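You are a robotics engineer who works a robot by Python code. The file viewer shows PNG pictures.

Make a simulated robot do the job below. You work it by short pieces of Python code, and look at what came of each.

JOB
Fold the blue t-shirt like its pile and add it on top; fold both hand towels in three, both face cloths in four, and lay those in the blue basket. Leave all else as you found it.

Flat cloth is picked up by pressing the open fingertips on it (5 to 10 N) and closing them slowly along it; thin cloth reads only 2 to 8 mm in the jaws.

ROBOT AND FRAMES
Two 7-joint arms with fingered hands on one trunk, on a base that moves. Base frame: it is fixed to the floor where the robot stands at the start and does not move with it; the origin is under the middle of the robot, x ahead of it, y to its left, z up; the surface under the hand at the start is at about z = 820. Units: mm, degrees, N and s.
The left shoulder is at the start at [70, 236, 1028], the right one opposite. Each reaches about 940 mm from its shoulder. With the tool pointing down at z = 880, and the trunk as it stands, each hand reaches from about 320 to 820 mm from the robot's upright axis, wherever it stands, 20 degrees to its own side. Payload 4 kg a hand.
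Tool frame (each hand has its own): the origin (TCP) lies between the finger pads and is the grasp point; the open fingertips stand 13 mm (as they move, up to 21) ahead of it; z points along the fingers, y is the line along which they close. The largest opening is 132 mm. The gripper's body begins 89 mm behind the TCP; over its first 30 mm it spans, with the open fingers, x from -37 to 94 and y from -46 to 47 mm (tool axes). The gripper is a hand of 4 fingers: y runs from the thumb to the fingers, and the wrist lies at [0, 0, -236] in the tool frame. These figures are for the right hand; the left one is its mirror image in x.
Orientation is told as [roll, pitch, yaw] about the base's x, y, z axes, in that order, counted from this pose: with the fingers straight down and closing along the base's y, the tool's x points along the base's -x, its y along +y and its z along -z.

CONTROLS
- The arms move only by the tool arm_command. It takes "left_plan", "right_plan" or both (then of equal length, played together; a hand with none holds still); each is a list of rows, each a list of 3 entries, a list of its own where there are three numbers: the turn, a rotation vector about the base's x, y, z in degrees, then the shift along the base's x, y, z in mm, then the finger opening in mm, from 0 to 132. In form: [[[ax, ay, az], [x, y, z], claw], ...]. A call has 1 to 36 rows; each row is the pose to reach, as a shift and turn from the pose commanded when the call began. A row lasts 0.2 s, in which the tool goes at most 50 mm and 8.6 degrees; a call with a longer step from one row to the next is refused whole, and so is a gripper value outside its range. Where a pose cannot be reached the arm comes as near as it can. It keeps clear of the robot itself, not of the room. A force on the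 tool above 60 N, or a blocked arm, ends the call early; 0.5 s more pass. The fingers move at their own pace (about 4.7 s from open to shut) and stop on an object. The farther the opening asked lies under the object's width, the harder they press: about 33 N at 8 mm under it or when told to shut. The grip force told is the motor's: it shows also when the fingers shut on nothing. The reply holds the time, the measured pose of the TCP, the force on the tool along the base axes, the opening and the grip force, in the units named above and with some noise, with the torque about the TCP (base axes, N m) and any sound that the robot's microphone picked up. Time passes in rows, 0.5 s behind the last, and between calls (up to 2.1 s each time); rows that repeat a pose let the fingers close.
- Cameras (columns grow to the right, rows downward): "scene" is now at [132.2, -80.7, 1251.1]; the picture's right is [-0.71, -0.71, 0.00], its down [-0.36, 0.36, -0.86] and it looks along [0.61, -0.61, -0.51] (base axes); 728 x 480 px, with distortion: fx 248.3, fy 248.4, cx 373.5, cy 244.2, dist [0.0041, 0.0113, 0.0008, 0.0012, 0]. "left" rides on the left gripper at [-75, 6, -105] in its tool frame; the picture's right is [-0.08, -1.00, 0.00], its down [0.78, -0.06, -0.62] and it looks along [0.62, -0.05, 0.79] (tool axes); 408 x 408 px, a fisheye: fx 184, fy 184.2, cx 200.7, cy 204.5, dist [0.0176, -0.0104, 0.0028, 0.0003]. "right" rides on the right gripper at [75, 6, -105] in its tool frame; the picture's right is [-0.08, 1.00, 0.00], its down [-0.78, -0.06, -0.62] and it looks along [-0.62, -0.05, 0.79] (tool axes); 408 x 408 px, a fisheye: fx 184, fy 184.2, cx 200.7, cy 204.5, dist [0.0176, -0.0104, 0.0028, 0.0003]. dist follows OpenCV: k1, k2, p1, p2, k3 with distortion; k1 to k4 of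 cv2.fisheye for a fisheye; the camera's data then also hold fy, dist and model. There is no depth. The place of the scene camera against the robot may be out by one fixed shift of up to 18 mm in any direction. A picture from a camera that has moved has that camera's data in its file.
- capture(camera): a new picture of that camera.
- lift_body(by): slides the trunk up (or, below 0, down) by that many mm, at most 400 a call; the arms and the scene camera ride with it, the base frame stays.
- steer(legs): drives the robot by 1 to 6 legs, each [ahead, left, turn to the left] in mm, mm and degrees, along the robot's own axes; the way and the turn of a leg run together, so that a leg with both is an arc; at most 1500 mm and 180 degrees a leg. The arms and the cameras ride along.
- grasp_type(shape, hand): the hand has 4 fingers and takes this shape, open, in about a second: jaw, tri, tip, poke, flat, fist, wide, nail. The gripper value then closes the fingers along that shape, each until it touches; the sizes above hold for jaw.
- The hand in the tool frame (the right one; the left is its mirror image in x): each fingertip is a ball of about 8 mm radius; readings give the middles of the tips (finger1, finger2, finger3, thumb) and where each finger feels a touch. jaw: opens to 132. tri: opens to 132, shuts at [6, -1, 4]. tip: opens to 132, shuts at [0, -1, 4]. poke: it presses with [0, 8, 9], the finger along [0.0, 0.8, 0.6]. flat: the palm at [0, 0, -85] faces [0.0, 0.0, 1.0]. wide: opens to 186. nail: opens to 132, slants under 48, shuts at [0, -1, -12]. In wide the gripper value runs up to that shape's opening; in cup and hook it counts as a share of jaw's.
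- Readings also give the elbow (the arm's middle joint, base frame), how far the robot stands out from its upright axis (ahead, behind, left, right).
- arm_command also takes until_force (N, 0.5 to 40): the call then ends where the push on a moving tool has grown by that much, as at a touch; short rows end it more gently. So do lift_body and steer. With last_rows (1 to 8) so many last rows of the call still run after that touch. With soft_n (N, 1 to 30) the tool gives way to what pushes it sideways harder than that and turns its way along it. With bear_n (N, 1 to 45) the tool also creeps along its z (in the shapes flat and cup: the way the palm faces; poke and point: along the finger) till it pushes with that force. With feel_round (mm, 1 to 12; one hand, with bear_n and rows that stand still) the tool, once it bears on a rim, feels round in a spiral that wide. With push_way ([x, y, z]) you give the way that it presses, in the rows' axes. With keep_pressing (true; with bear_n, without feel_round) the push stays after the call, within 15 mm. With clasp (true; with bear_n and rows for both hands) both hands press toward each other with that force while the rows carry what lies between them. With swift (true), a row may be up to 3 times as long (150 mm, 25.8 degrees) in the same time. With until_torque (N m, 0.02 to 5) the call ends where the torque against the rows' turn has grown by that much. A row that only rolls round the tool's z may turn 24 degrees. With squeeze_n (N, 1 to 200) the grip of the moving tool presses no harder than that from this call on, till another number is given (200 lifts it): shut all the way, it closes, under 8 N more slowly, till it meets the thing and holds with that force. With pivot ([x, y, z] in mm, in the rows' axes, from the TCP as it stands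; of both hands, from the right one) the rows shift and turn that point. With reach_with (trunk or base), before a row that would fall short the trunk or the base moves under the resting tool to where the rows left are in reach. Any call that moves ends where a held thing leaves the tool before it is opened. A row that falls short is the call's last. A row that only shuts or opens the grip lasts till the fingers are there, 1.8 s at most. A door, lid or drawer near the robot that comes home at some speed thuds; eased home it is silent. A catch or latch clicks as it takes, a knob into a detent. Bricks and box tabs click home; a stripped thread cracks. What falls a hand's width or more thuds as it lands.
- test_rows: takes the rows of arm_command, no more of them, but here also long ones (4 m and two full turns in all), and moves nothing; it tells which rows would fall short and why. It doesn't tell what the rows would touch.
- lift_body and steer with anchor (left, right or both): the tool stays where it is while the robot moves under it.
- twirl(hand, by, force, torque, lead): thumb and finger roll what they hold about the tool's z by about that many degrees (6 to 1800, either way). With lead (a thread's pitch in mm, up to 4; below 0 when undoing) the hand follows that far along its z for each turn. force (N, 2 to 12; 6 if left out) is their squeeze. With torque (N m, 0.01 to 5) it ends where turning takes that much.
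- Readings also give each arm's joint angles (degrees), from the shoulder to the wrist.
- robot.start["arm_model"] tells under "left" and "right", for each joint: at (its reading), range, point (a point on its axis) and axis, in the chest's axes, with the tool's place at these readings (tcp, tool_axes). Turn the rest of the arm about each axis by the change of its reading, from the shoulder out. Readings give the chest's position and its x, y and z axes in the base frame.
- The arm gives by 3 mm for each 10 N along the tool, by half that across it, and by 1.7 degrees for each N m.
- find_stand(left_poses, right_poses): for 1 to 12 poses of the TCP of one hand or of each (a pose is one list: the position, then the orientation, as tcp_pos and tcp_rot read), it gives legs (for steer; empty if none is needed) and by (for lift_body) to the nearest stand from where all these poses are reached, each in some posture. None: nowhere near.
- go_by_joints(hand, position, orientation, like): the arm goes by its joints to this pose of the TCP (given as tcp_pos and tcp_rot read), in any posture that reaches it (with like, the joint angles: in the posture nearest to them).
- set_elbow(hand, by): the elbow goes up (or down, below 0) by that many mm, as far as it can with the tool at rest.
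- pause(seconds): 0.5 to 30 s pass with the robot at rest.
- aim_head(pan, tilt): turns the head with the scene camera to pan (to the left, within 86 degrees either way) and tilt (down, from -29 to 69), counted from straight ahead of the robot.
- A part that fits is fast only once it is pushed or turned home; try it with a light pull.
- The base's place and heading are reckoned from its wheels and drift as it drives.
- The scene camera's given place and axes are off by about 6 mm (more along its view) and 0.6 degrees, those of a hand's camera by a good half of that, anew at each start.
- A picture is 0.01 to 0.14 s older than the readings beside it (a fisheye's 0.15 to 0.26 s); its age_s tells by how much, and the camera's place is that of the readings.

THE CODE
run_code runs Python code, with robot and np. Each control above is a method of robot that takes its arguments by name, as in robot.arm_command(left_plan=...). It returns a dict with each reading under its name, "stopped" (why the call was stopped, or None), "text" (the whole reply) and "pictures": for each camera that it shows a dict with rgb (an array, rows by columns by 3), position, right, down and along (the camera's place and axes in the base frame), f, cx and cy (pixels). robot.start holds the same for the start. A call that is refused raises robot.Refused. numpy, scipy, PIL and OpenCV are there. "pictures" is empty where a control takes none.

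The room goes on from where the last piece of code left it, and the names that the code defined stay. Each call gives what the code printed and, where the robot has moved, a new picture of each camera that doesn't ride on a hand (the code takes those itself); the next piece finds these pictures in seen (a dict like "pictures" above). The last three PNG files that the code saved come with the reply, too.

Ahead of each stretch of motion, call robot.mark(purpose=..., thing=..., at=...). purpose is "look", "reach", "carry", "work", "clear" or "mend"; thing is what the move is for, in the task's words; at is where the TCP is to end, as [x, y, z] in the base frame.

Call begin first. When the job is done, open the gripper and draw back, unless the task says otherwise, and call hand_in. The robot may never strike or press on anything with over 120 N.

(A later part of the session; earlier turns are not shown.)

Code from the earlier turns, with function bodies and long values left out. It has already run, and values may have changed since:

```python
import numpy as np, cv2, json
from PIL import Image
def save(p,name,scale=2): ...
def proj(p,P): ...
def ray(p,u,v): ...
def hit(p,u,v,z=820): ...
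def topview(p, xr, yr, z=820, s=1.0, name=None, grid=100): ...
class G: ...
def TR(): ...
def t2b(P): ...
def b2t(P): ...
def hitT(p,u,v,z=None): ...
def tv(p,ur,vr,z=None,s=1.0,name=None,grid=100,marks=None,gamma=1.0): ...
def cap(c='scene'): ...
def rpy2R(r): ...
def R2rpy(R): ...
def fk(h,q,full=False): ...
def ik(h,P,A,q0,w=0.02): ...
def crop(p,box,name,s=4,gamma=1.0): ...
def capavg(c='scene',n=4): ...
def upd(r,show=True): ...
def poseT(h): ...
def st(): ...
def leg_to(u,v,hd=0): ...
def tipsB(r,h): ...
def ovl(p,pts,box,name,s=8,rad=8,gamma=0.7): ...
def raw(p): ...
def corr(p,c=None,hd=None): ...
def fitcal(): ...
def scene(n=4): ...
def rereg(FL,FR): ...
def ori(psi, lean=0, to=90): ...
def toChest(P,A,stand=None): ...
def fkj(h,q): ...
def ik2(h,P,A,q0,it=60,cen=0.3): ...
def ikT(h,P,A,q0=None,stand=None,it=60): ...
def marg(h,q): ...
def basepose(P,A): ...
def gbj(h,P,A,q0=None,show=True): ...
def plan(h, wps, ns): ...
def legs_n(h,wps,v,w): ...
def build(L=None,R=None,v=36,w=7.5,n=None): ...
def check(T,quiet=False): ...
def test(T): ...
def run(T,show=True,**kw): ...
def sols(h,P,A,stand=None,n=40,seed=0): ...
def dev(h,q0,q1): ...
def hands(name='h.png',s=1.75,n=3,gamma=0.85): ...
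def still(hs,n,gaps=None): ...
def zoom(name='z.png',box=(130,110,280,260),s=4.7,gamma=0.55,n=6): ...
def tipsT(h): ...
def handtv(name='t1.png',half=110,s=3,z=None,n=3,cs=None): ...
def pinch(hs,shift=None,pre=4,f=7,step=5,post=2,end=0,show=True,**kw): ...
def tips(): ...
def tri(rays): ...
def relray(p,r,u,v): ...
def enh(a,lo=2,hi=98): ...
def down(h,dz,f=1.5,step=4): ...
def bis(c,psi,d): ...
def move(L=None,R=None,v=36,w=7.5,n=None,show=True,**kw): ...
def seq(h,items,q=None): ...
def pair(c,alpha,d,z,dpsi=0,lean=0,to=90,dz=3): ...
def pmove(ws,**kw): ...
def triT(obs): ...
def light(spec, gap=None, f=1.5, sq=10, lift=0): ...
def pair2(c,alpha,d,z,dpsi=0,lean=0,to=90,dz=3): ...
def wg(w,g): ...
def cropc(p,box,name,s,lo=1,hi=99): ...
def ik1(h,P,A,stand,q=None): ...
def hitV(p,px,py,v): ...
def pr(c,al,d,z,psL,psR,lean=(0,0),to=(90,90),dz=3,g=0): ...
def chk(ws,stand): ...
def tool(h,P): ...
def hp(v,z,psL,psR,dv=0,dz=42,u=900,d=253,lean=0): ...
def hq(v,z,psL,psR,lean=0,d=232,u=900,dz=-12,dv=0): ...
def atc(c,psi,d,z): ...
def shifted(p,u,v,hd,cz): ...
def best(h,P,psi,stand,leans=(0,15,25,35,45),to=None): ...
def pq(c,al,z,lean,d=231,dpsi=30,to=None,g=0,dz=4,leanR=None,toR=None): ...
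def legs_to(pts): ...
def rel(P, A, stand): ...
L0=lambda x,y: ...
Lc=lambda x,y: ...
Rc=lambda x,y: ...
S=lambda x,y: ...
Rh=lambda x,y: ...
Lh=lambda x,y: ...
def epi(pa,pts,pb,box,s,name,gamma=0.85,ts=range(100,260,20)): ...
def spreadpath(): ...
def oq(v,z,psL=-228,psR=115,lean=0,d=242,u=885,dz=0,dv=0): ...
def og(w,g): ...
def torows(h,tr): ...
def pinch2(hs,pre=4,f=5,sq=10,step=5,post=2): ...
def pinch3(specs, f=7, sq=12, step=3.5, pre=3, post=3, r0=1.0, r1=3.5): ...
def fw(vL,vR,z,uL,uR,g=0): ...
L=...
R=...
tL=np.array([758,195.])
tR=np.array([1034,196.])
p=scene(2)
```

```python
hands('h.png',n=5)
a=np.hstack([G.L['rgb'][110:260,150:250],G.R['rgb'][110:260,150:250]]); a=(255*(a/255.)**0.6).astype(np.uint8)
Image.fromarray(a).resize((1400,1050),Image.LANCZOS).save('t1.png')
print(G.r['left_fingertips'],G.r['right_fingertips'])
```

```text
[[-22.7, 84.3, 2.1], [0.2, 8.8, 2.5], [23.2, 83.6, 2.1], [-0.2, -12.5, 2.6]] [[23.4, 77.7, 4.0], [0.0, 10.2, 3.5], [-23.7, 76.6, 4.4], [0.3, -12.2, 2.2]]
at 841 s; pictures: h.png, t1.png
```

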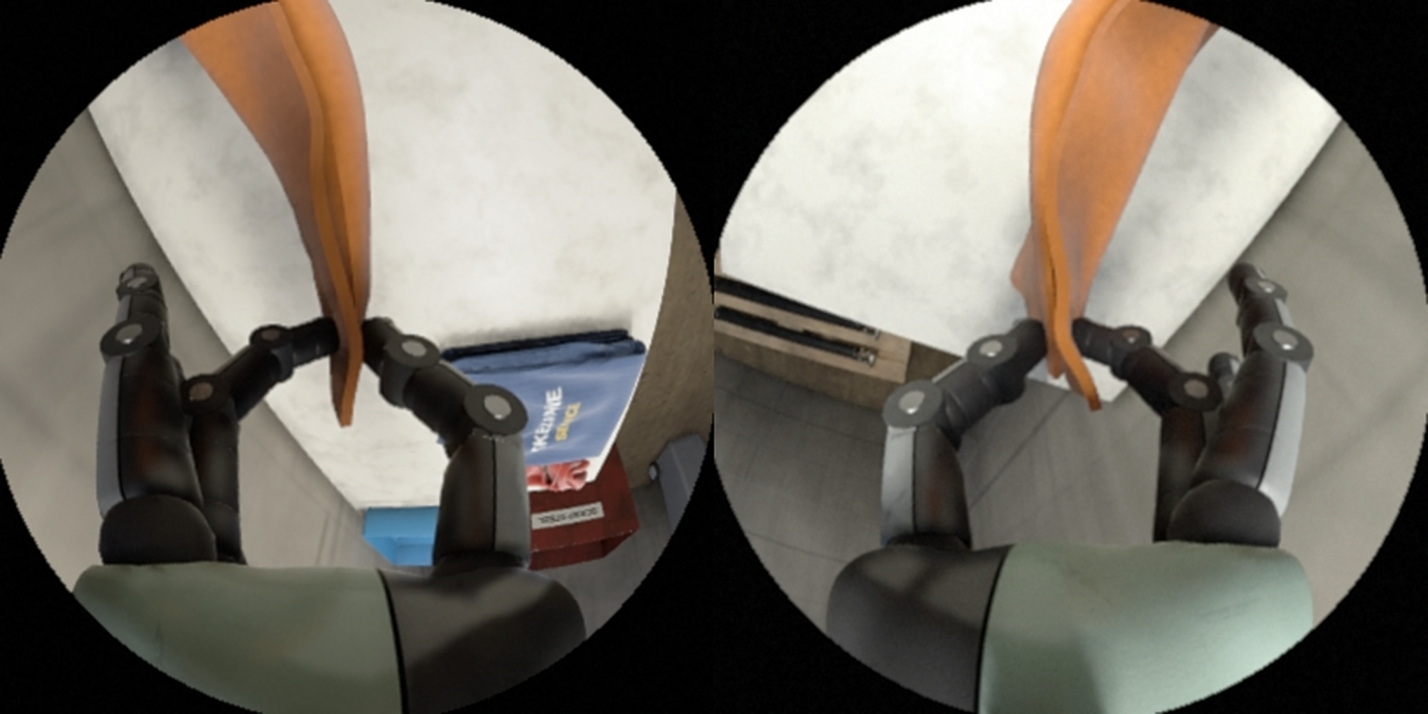

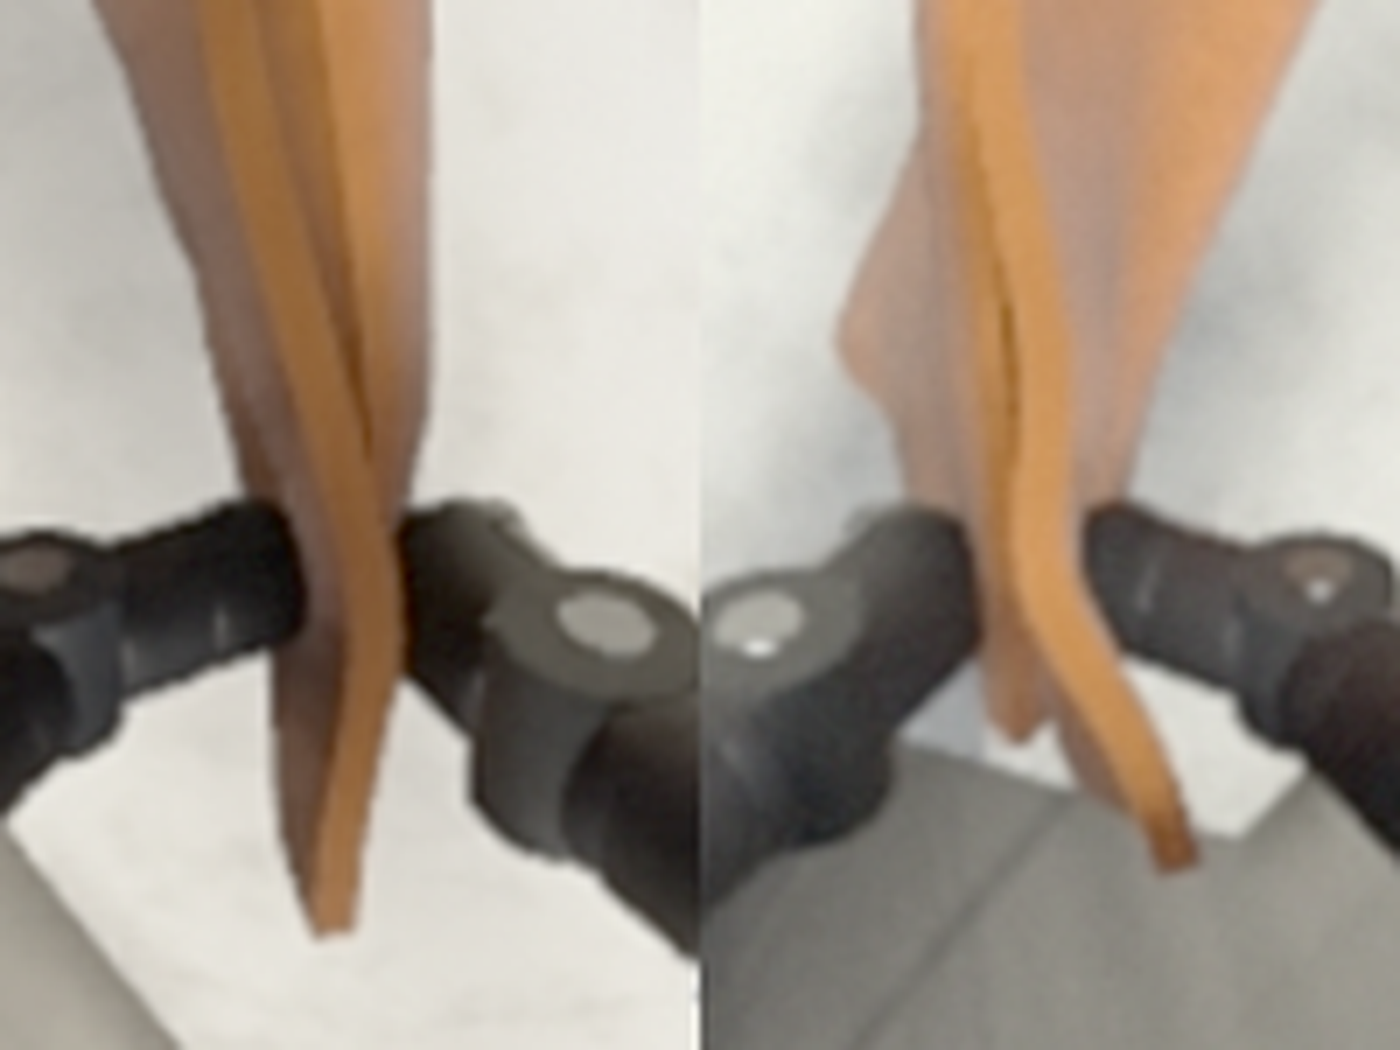

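```python
upd(robot.lift_body(by=-29),False)
lg=legs_to([(530,-160,18),(342,-112,57)]); print(lg)
upd(robot.steer(legs=lg))
hands('h.png',n=1)
```

```text
[[4.2, 278.7, 17.59], [155.5, 122.3, 39.0]]
t 846.3 base uv [ 346. -111.] hd 55.7 chest z 1380.2
  left [ -74.3  160.8 1071.3] y [-0.53  0.83  0.15] z [-0.16  0.08 -0.98] gap 9.5 gf 13.7 F [ 0.1  0.4 -0.4] q [108, 11, -111, 106, -71, 2, 161]
  right [  31.6  370.1 1075.1] y [-0.99 -0.06  0.15] z [-0.15  0.08 -0.99] gap 12.3 gf 12.7 F [ 0.6 -0.3 -0.6] q [106, 45, -110, 112, -73, -2, 119]
at 846 s; pictures: scene, h.png
```

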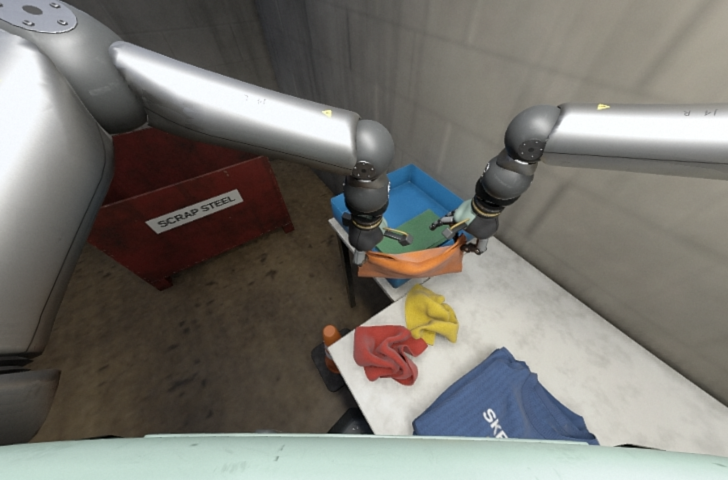

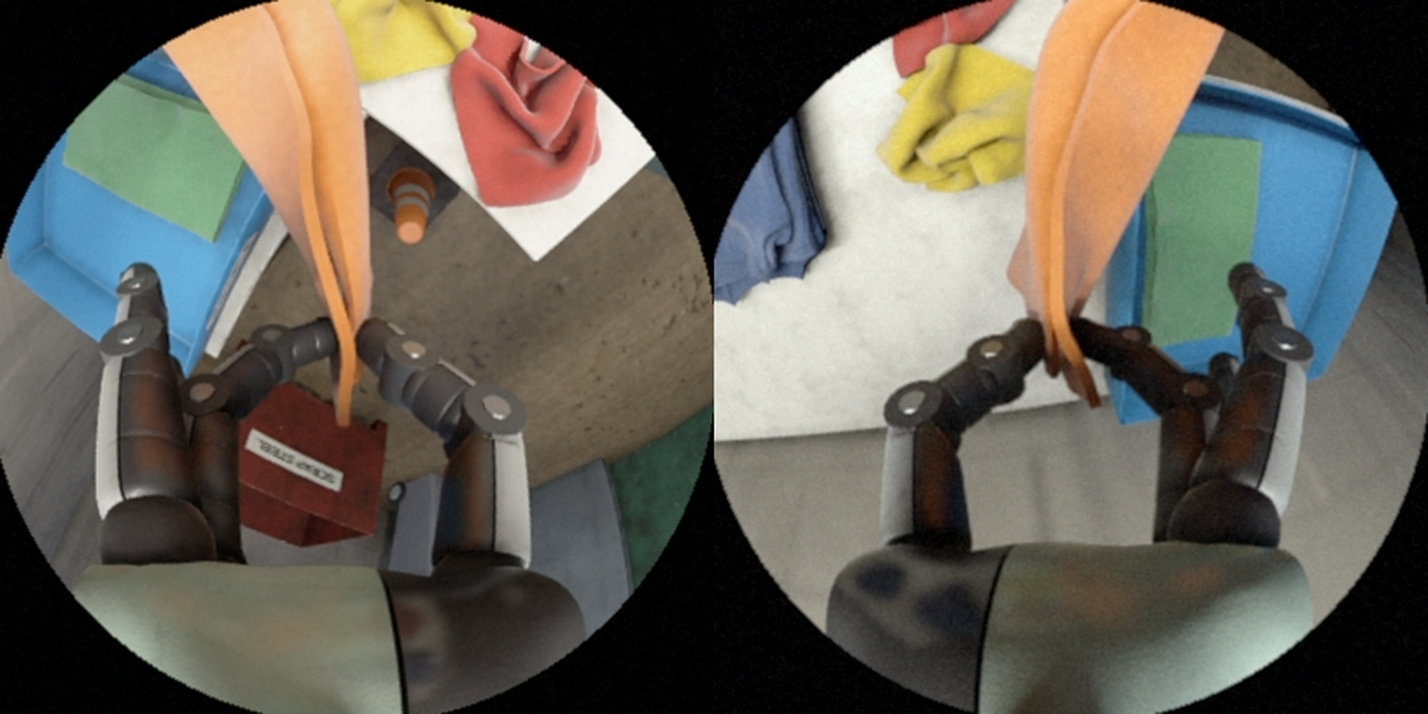

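```python
hands('h.png',n=2); p=scene(2)
ims=[tv(q,(-520,80),(180,760),z=840,s=1.1,grid=50) for q in (p,G.L,G.R)]
Image.fromarray(np.hstack(ims)).save('t1.png')
for px in ((213,242),(64,163),(243,165)): print('L',hitT(G.L,px[0]/1.75,px[1]/1.75,840).round())
for px in ((1260,141),(1156,346),(1232,335)): print('R',hitT(G.R,(px[0]-714)/1.75,px[1]/1.75,840).round())
```

```text
L [-242.  295.  840.]
L [-269.  591.  840.]
L [-135.  305.  840.]
R [-237.  291.  840.]
R [-137.  596.  840.]
R [-276.  592.  840.]
at 847 s; pictures: h.png, t1.png
```

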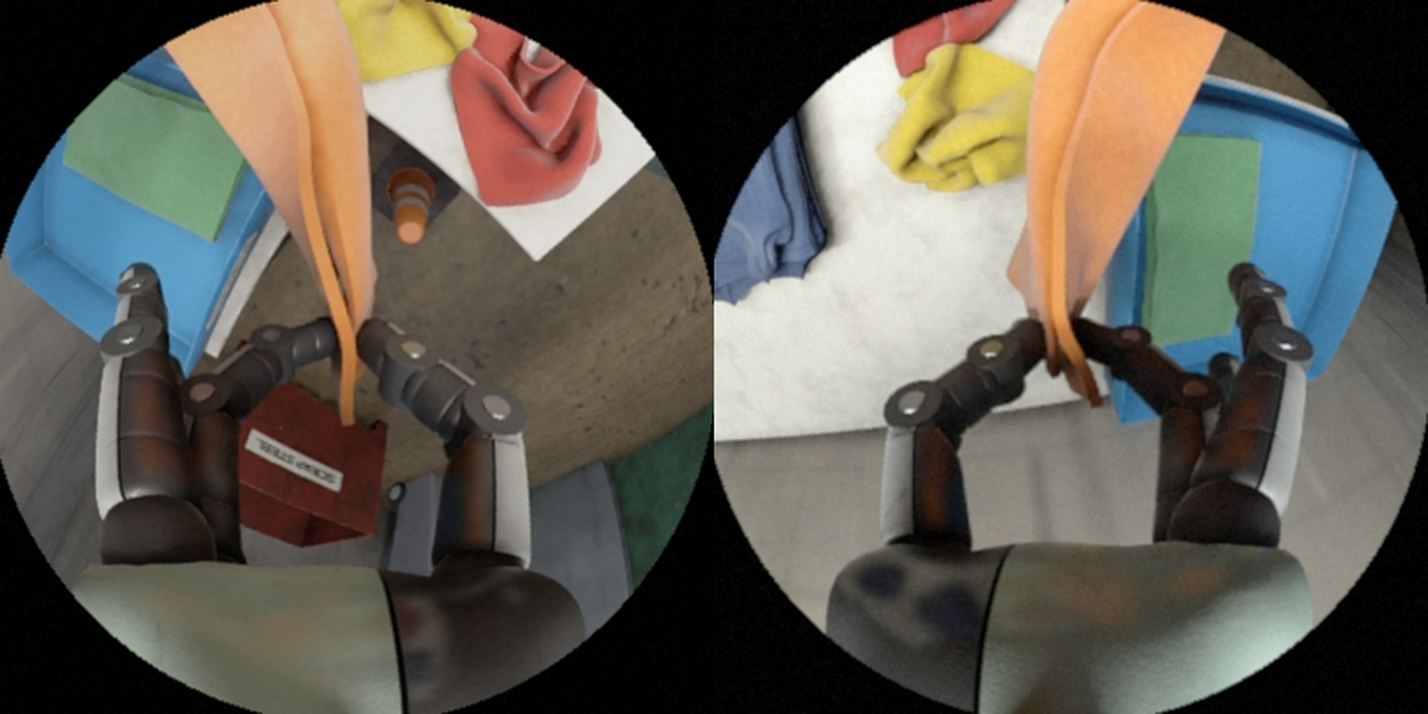

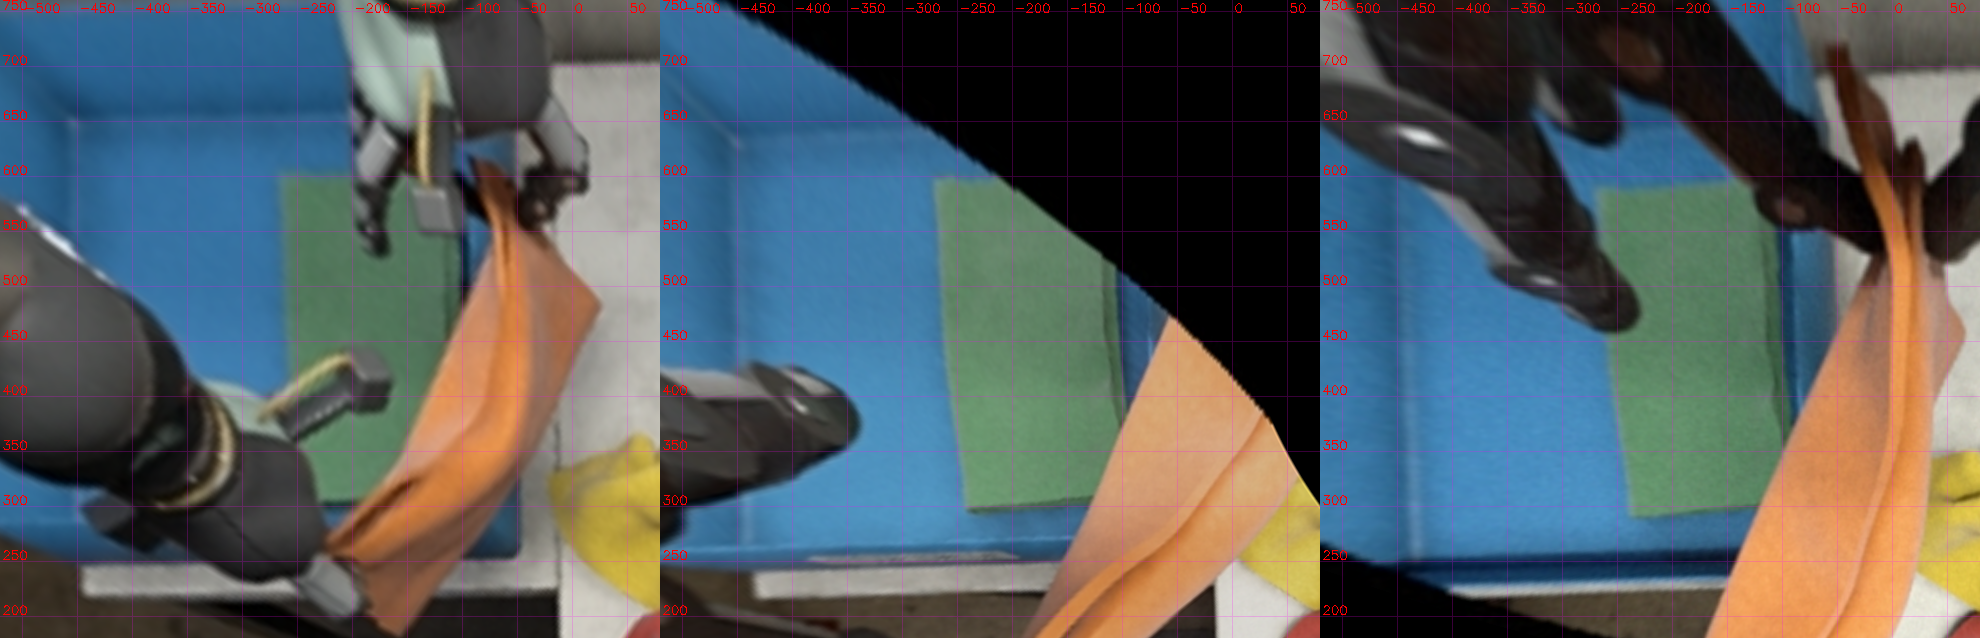

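```python
kw=dict(to=150,toR=152)
ws=[pq((-185,375),84,1070,28,d=233,**kw),pq((-258,434),93,998,34,leanR=40,d=233,**kw),pq((-236,441),94,963,32,leanR=38,d=232,**kw),pq((-192,445),94,927,29,leanR=32,d=232,**kw)]
robot.mark(purpose='carry',thing='folded orange hand towel into the blue basket',at=t2b([-155,446,903]).tolist())
pmove(ws,v=24,squeeze_n=13)
hands('h.png',n=1); p=scene(2)
ims=[tv(q,(-420,20),(220,680),z=850,s=1.4,grid=50) for q in (p,G.L,G.R)]
Image.fromarray(np.hstack(ims)).save('t1.png')
```

```text
t 852.3 base uv [ 346. -111.] hd 55.6 chest z 1379.5
  left [-181.8  329.7  927. ] y [-0.79  0.38  0.49] z [-0.42  0.24 -0.87] gap 7.7 gf 12.8 F [-0.2  0.3 -0.4] q [77, -7, -104, 52, -59, -29, 154]
  right [-199.   560.9  930.3] y [-0.77 -0.59  0.25] z [-0.47  0.25 -0.85] gap 8.8 gf 13.4 F [ 0.7  0.2 -0.3] q [82, 18, -120, 40, -32, 5, 57]
at 852 s; pictures: scene, h.png, t1.png
```

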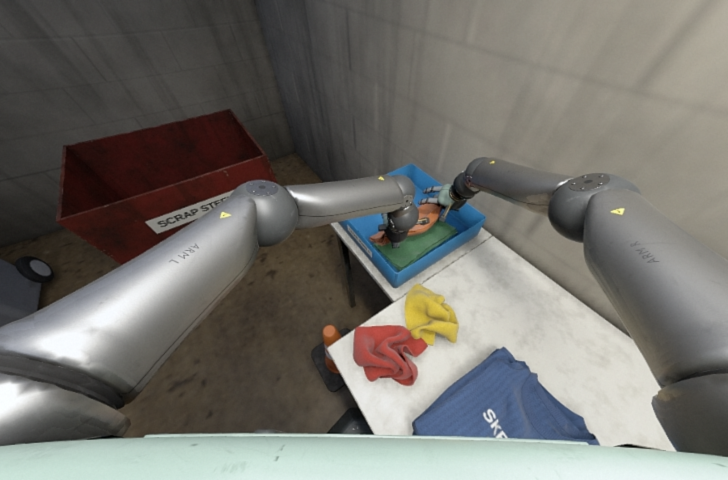

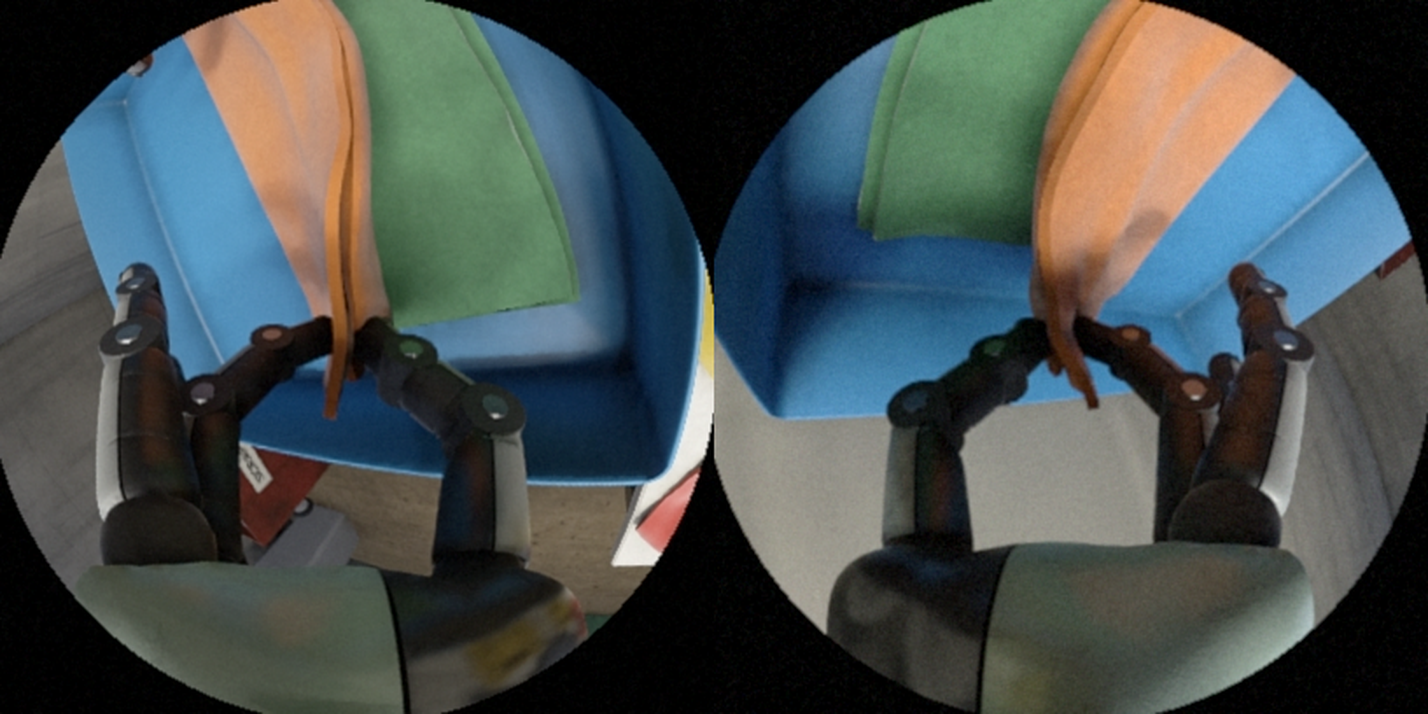

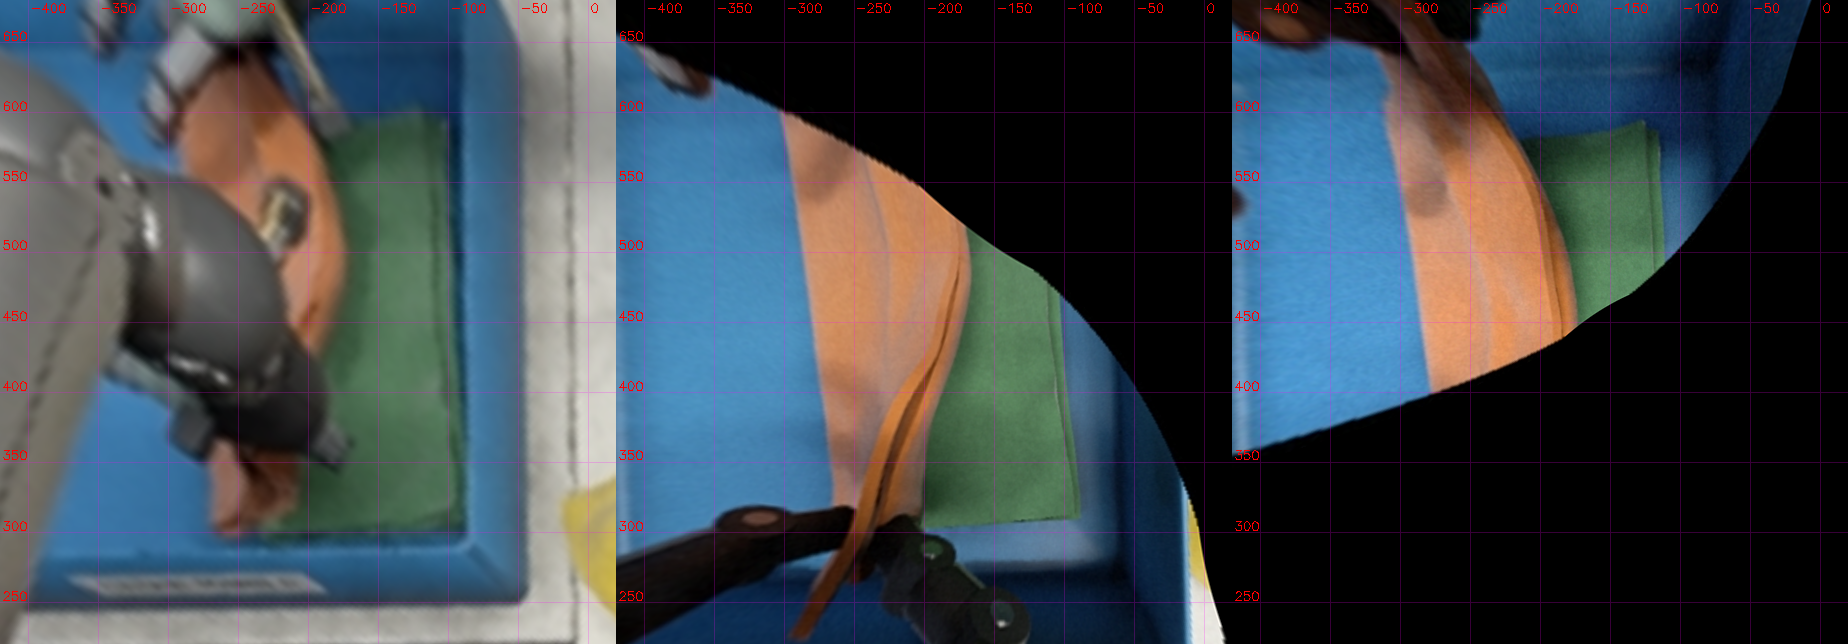

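```python
ws=[pq((-162,446),94,906,27,leanR=29,d=232,**kw),pq((-138,447),95,893,24,leanR=27,d=234,**kw)]
pmove(ws,v=14,squeeze_n=13)
hands('h.png',n=1); p=scene(2)
ims=[tv(q,(-420,20),(220,680),z=852,s=1.4,grid=50) for q in (p,G.L,G.R)]
Image.fromarray(np.hstack(ims)).save('t1.png')
```

```text
t 854.4 base uv [ 346. -111.] hd 55.7 chest z 1380.1
  left [-128.4  329.9  892.9] y [-0.83  0.38  0.4 ] z [-0.35  0.21 -0.91] gap 7.7 gf 13.2 F [-0.1  0.4 -0.2] q [70, -10, -96, 48, -61, -33, 152]
  right [-147.8  563.   897.3] y [-0.78 -0.6   0.21] z [-0.4   0.21 -0.89] gap 8.8 gf 12.9 F [ 0.8 -0.  -0.3] q [82, 22, -124, 46, -32, 6, 58]
at 854 s; pictures: scene, h.png, t1.png
```

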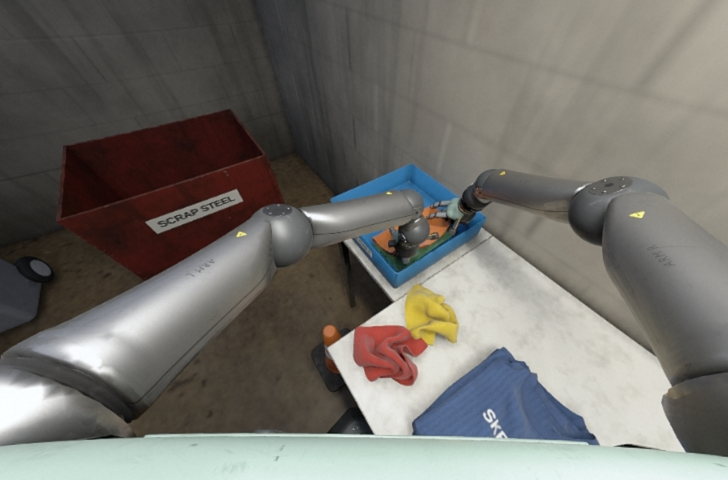

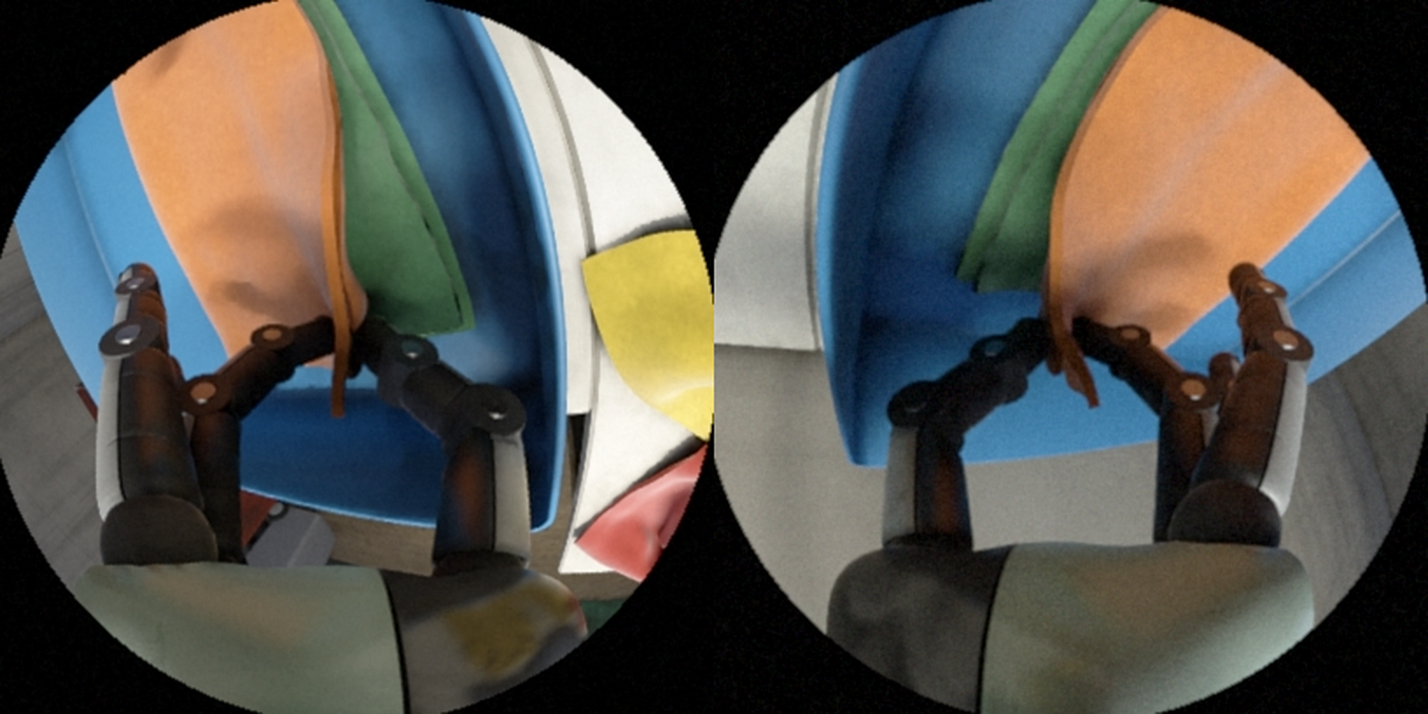

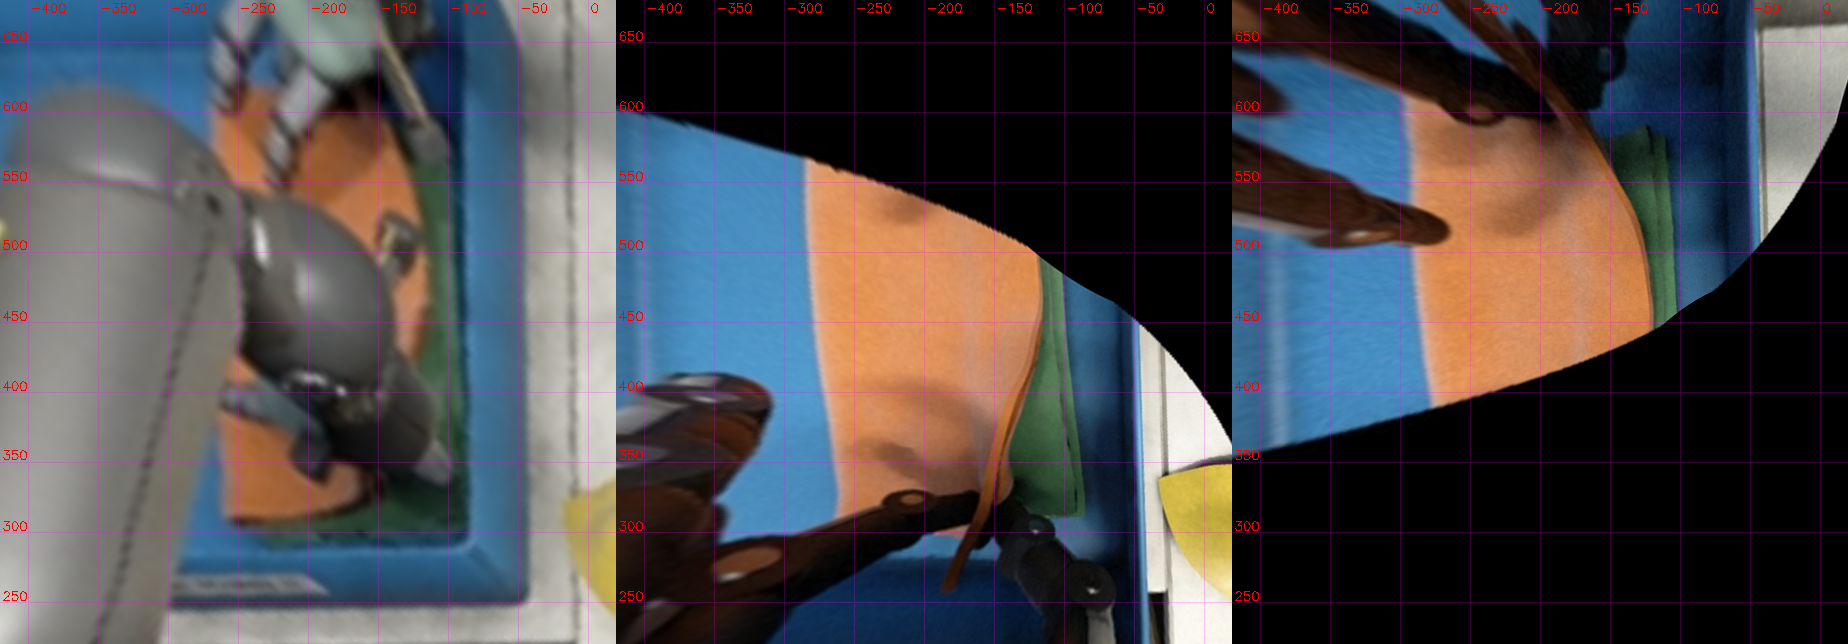

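```python
robot.mark(purpose='clear',thing='orange hand towel in the basket',at=t2b([-30,400,1050]).tolist())
ws=[pq((-134,446),95,886,22,leanR=25,d=236,**kw),pq((-134,446),95,886,21,leanR=24,d=236,g=14,**kw),pq((-134,446),95,889,19,leanR=23,d=236,g=26,**kw),pq((-118,446),95,912,14,leanR=20,d=238,g=28,**kw),pq((-88,440),93,958,12,leanR=18,d=240,g=30,**kw),pq((-30,400),80,1050,10,leanR=14,d=250,g=34,to=140,toR=140)]
pmove(ws,v=30,n=2)
hands('h.png',n=2); p=scene(3)
ims=[tv(q,(-420,20),(220,680),z=852,s=1.4,grid=50) for q in (p,G.L,G.R)]
Image.fromarray(np.hstack(ims)).save('t1.png')
```

```text
t 858.0 base uv [ 346. -111.] hd 55.7 chest z 1380.9
  left [ -52.2  276.4 1050.2] y [-0.76  0.63  0.17] z [-0.14  0.11 -0.99] gap 32.3 gf 0.2 F [ 0.1 -0.1 -0.3] q [90, -4, -93, 75, -84, -9, 163]
  right [  -8.5  523.4 1055.1] y [-0.93 -0.35  0.12] z [-0.19  0.16 -0.97] gap 33.0 gf 0.0 F [ 0.4 -0.  -0.4] q [104, 44, -117, 86, -64, 1, 78]
at 858 s; pictures: scene, h.png, t1.png
```

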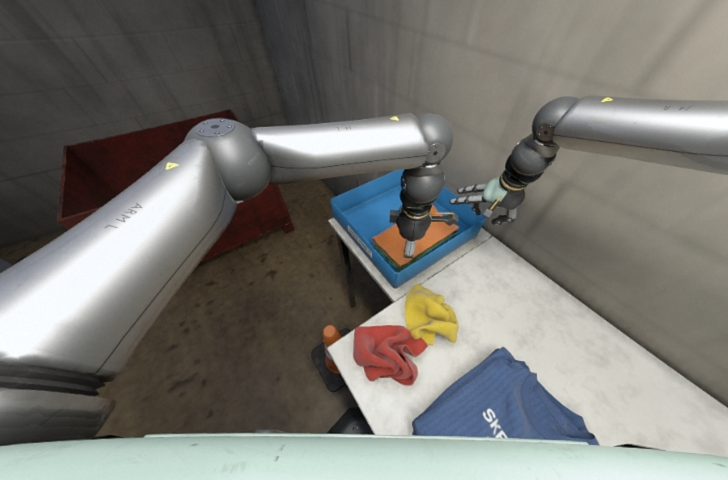

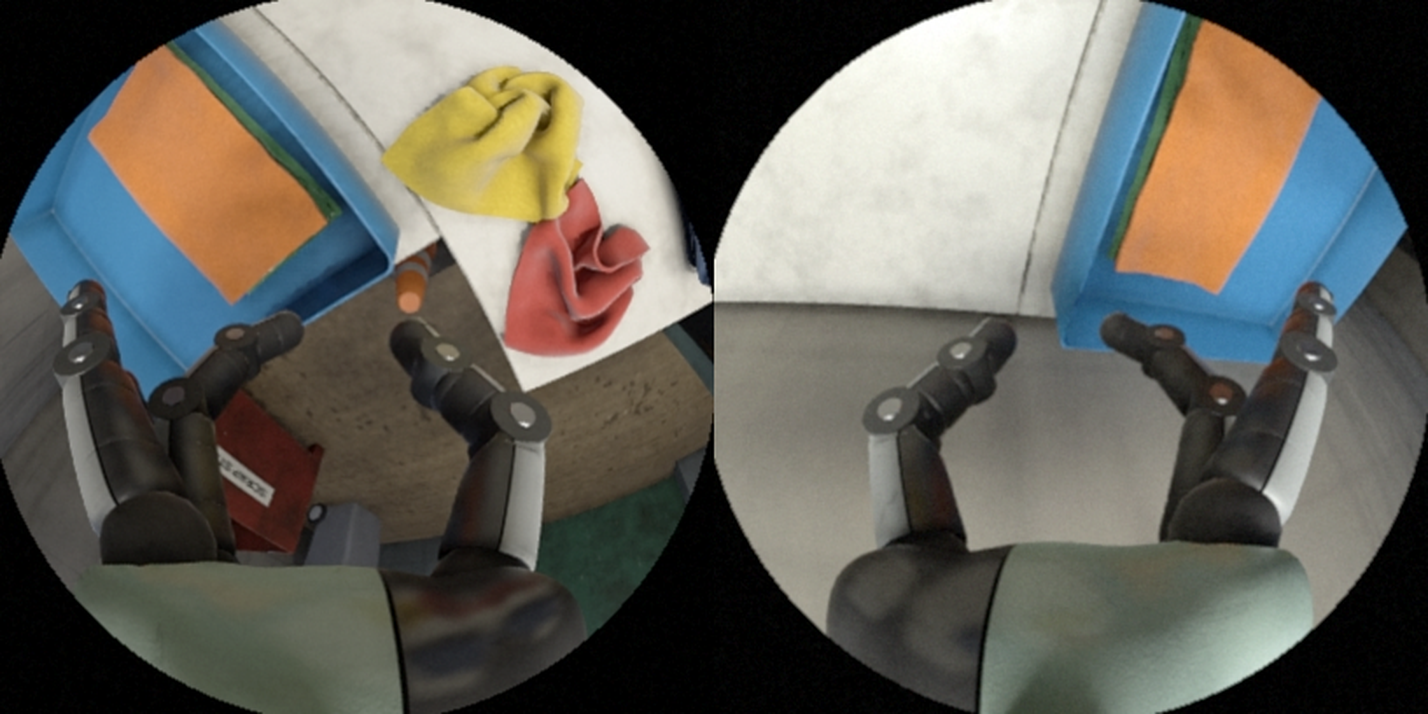

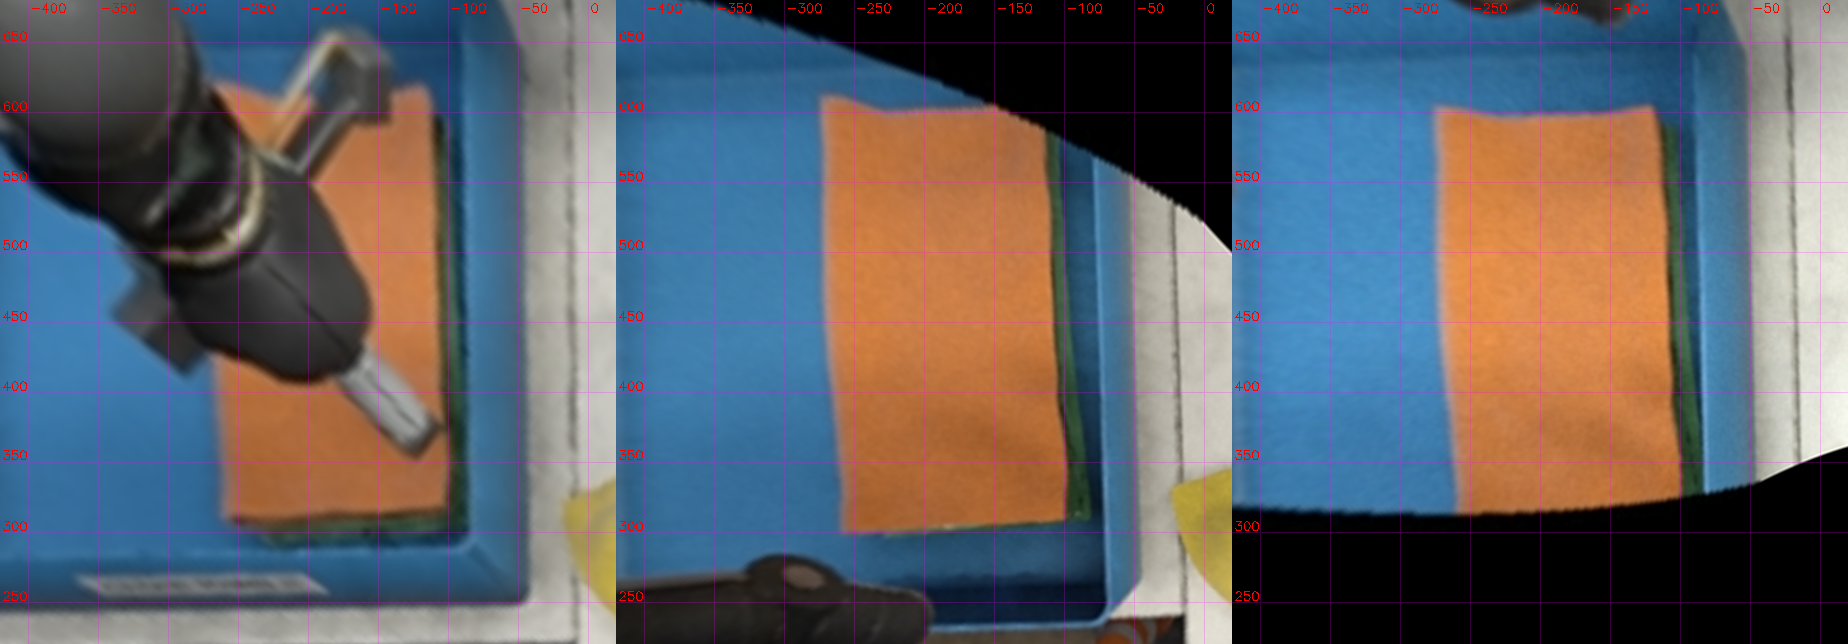

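```python
G.L=capavg('left',6); p=scene(6); G.p0=p; G.L1=G.L
crop(G.L,(205,25,385,215),'t1.png',6,1.0)
crop(p,(340,270,470,395),'s.png',8,1.0)
ims=[tv(q,(-80,260),(0,420),z=840,s=2.3,grid=50) for q in (p,G.L)]
Image.fromarray(np.hstack(ims)).save('t2.png')
```

```text
at 858 s; pictures: t1.png, s.png, t2.png
```

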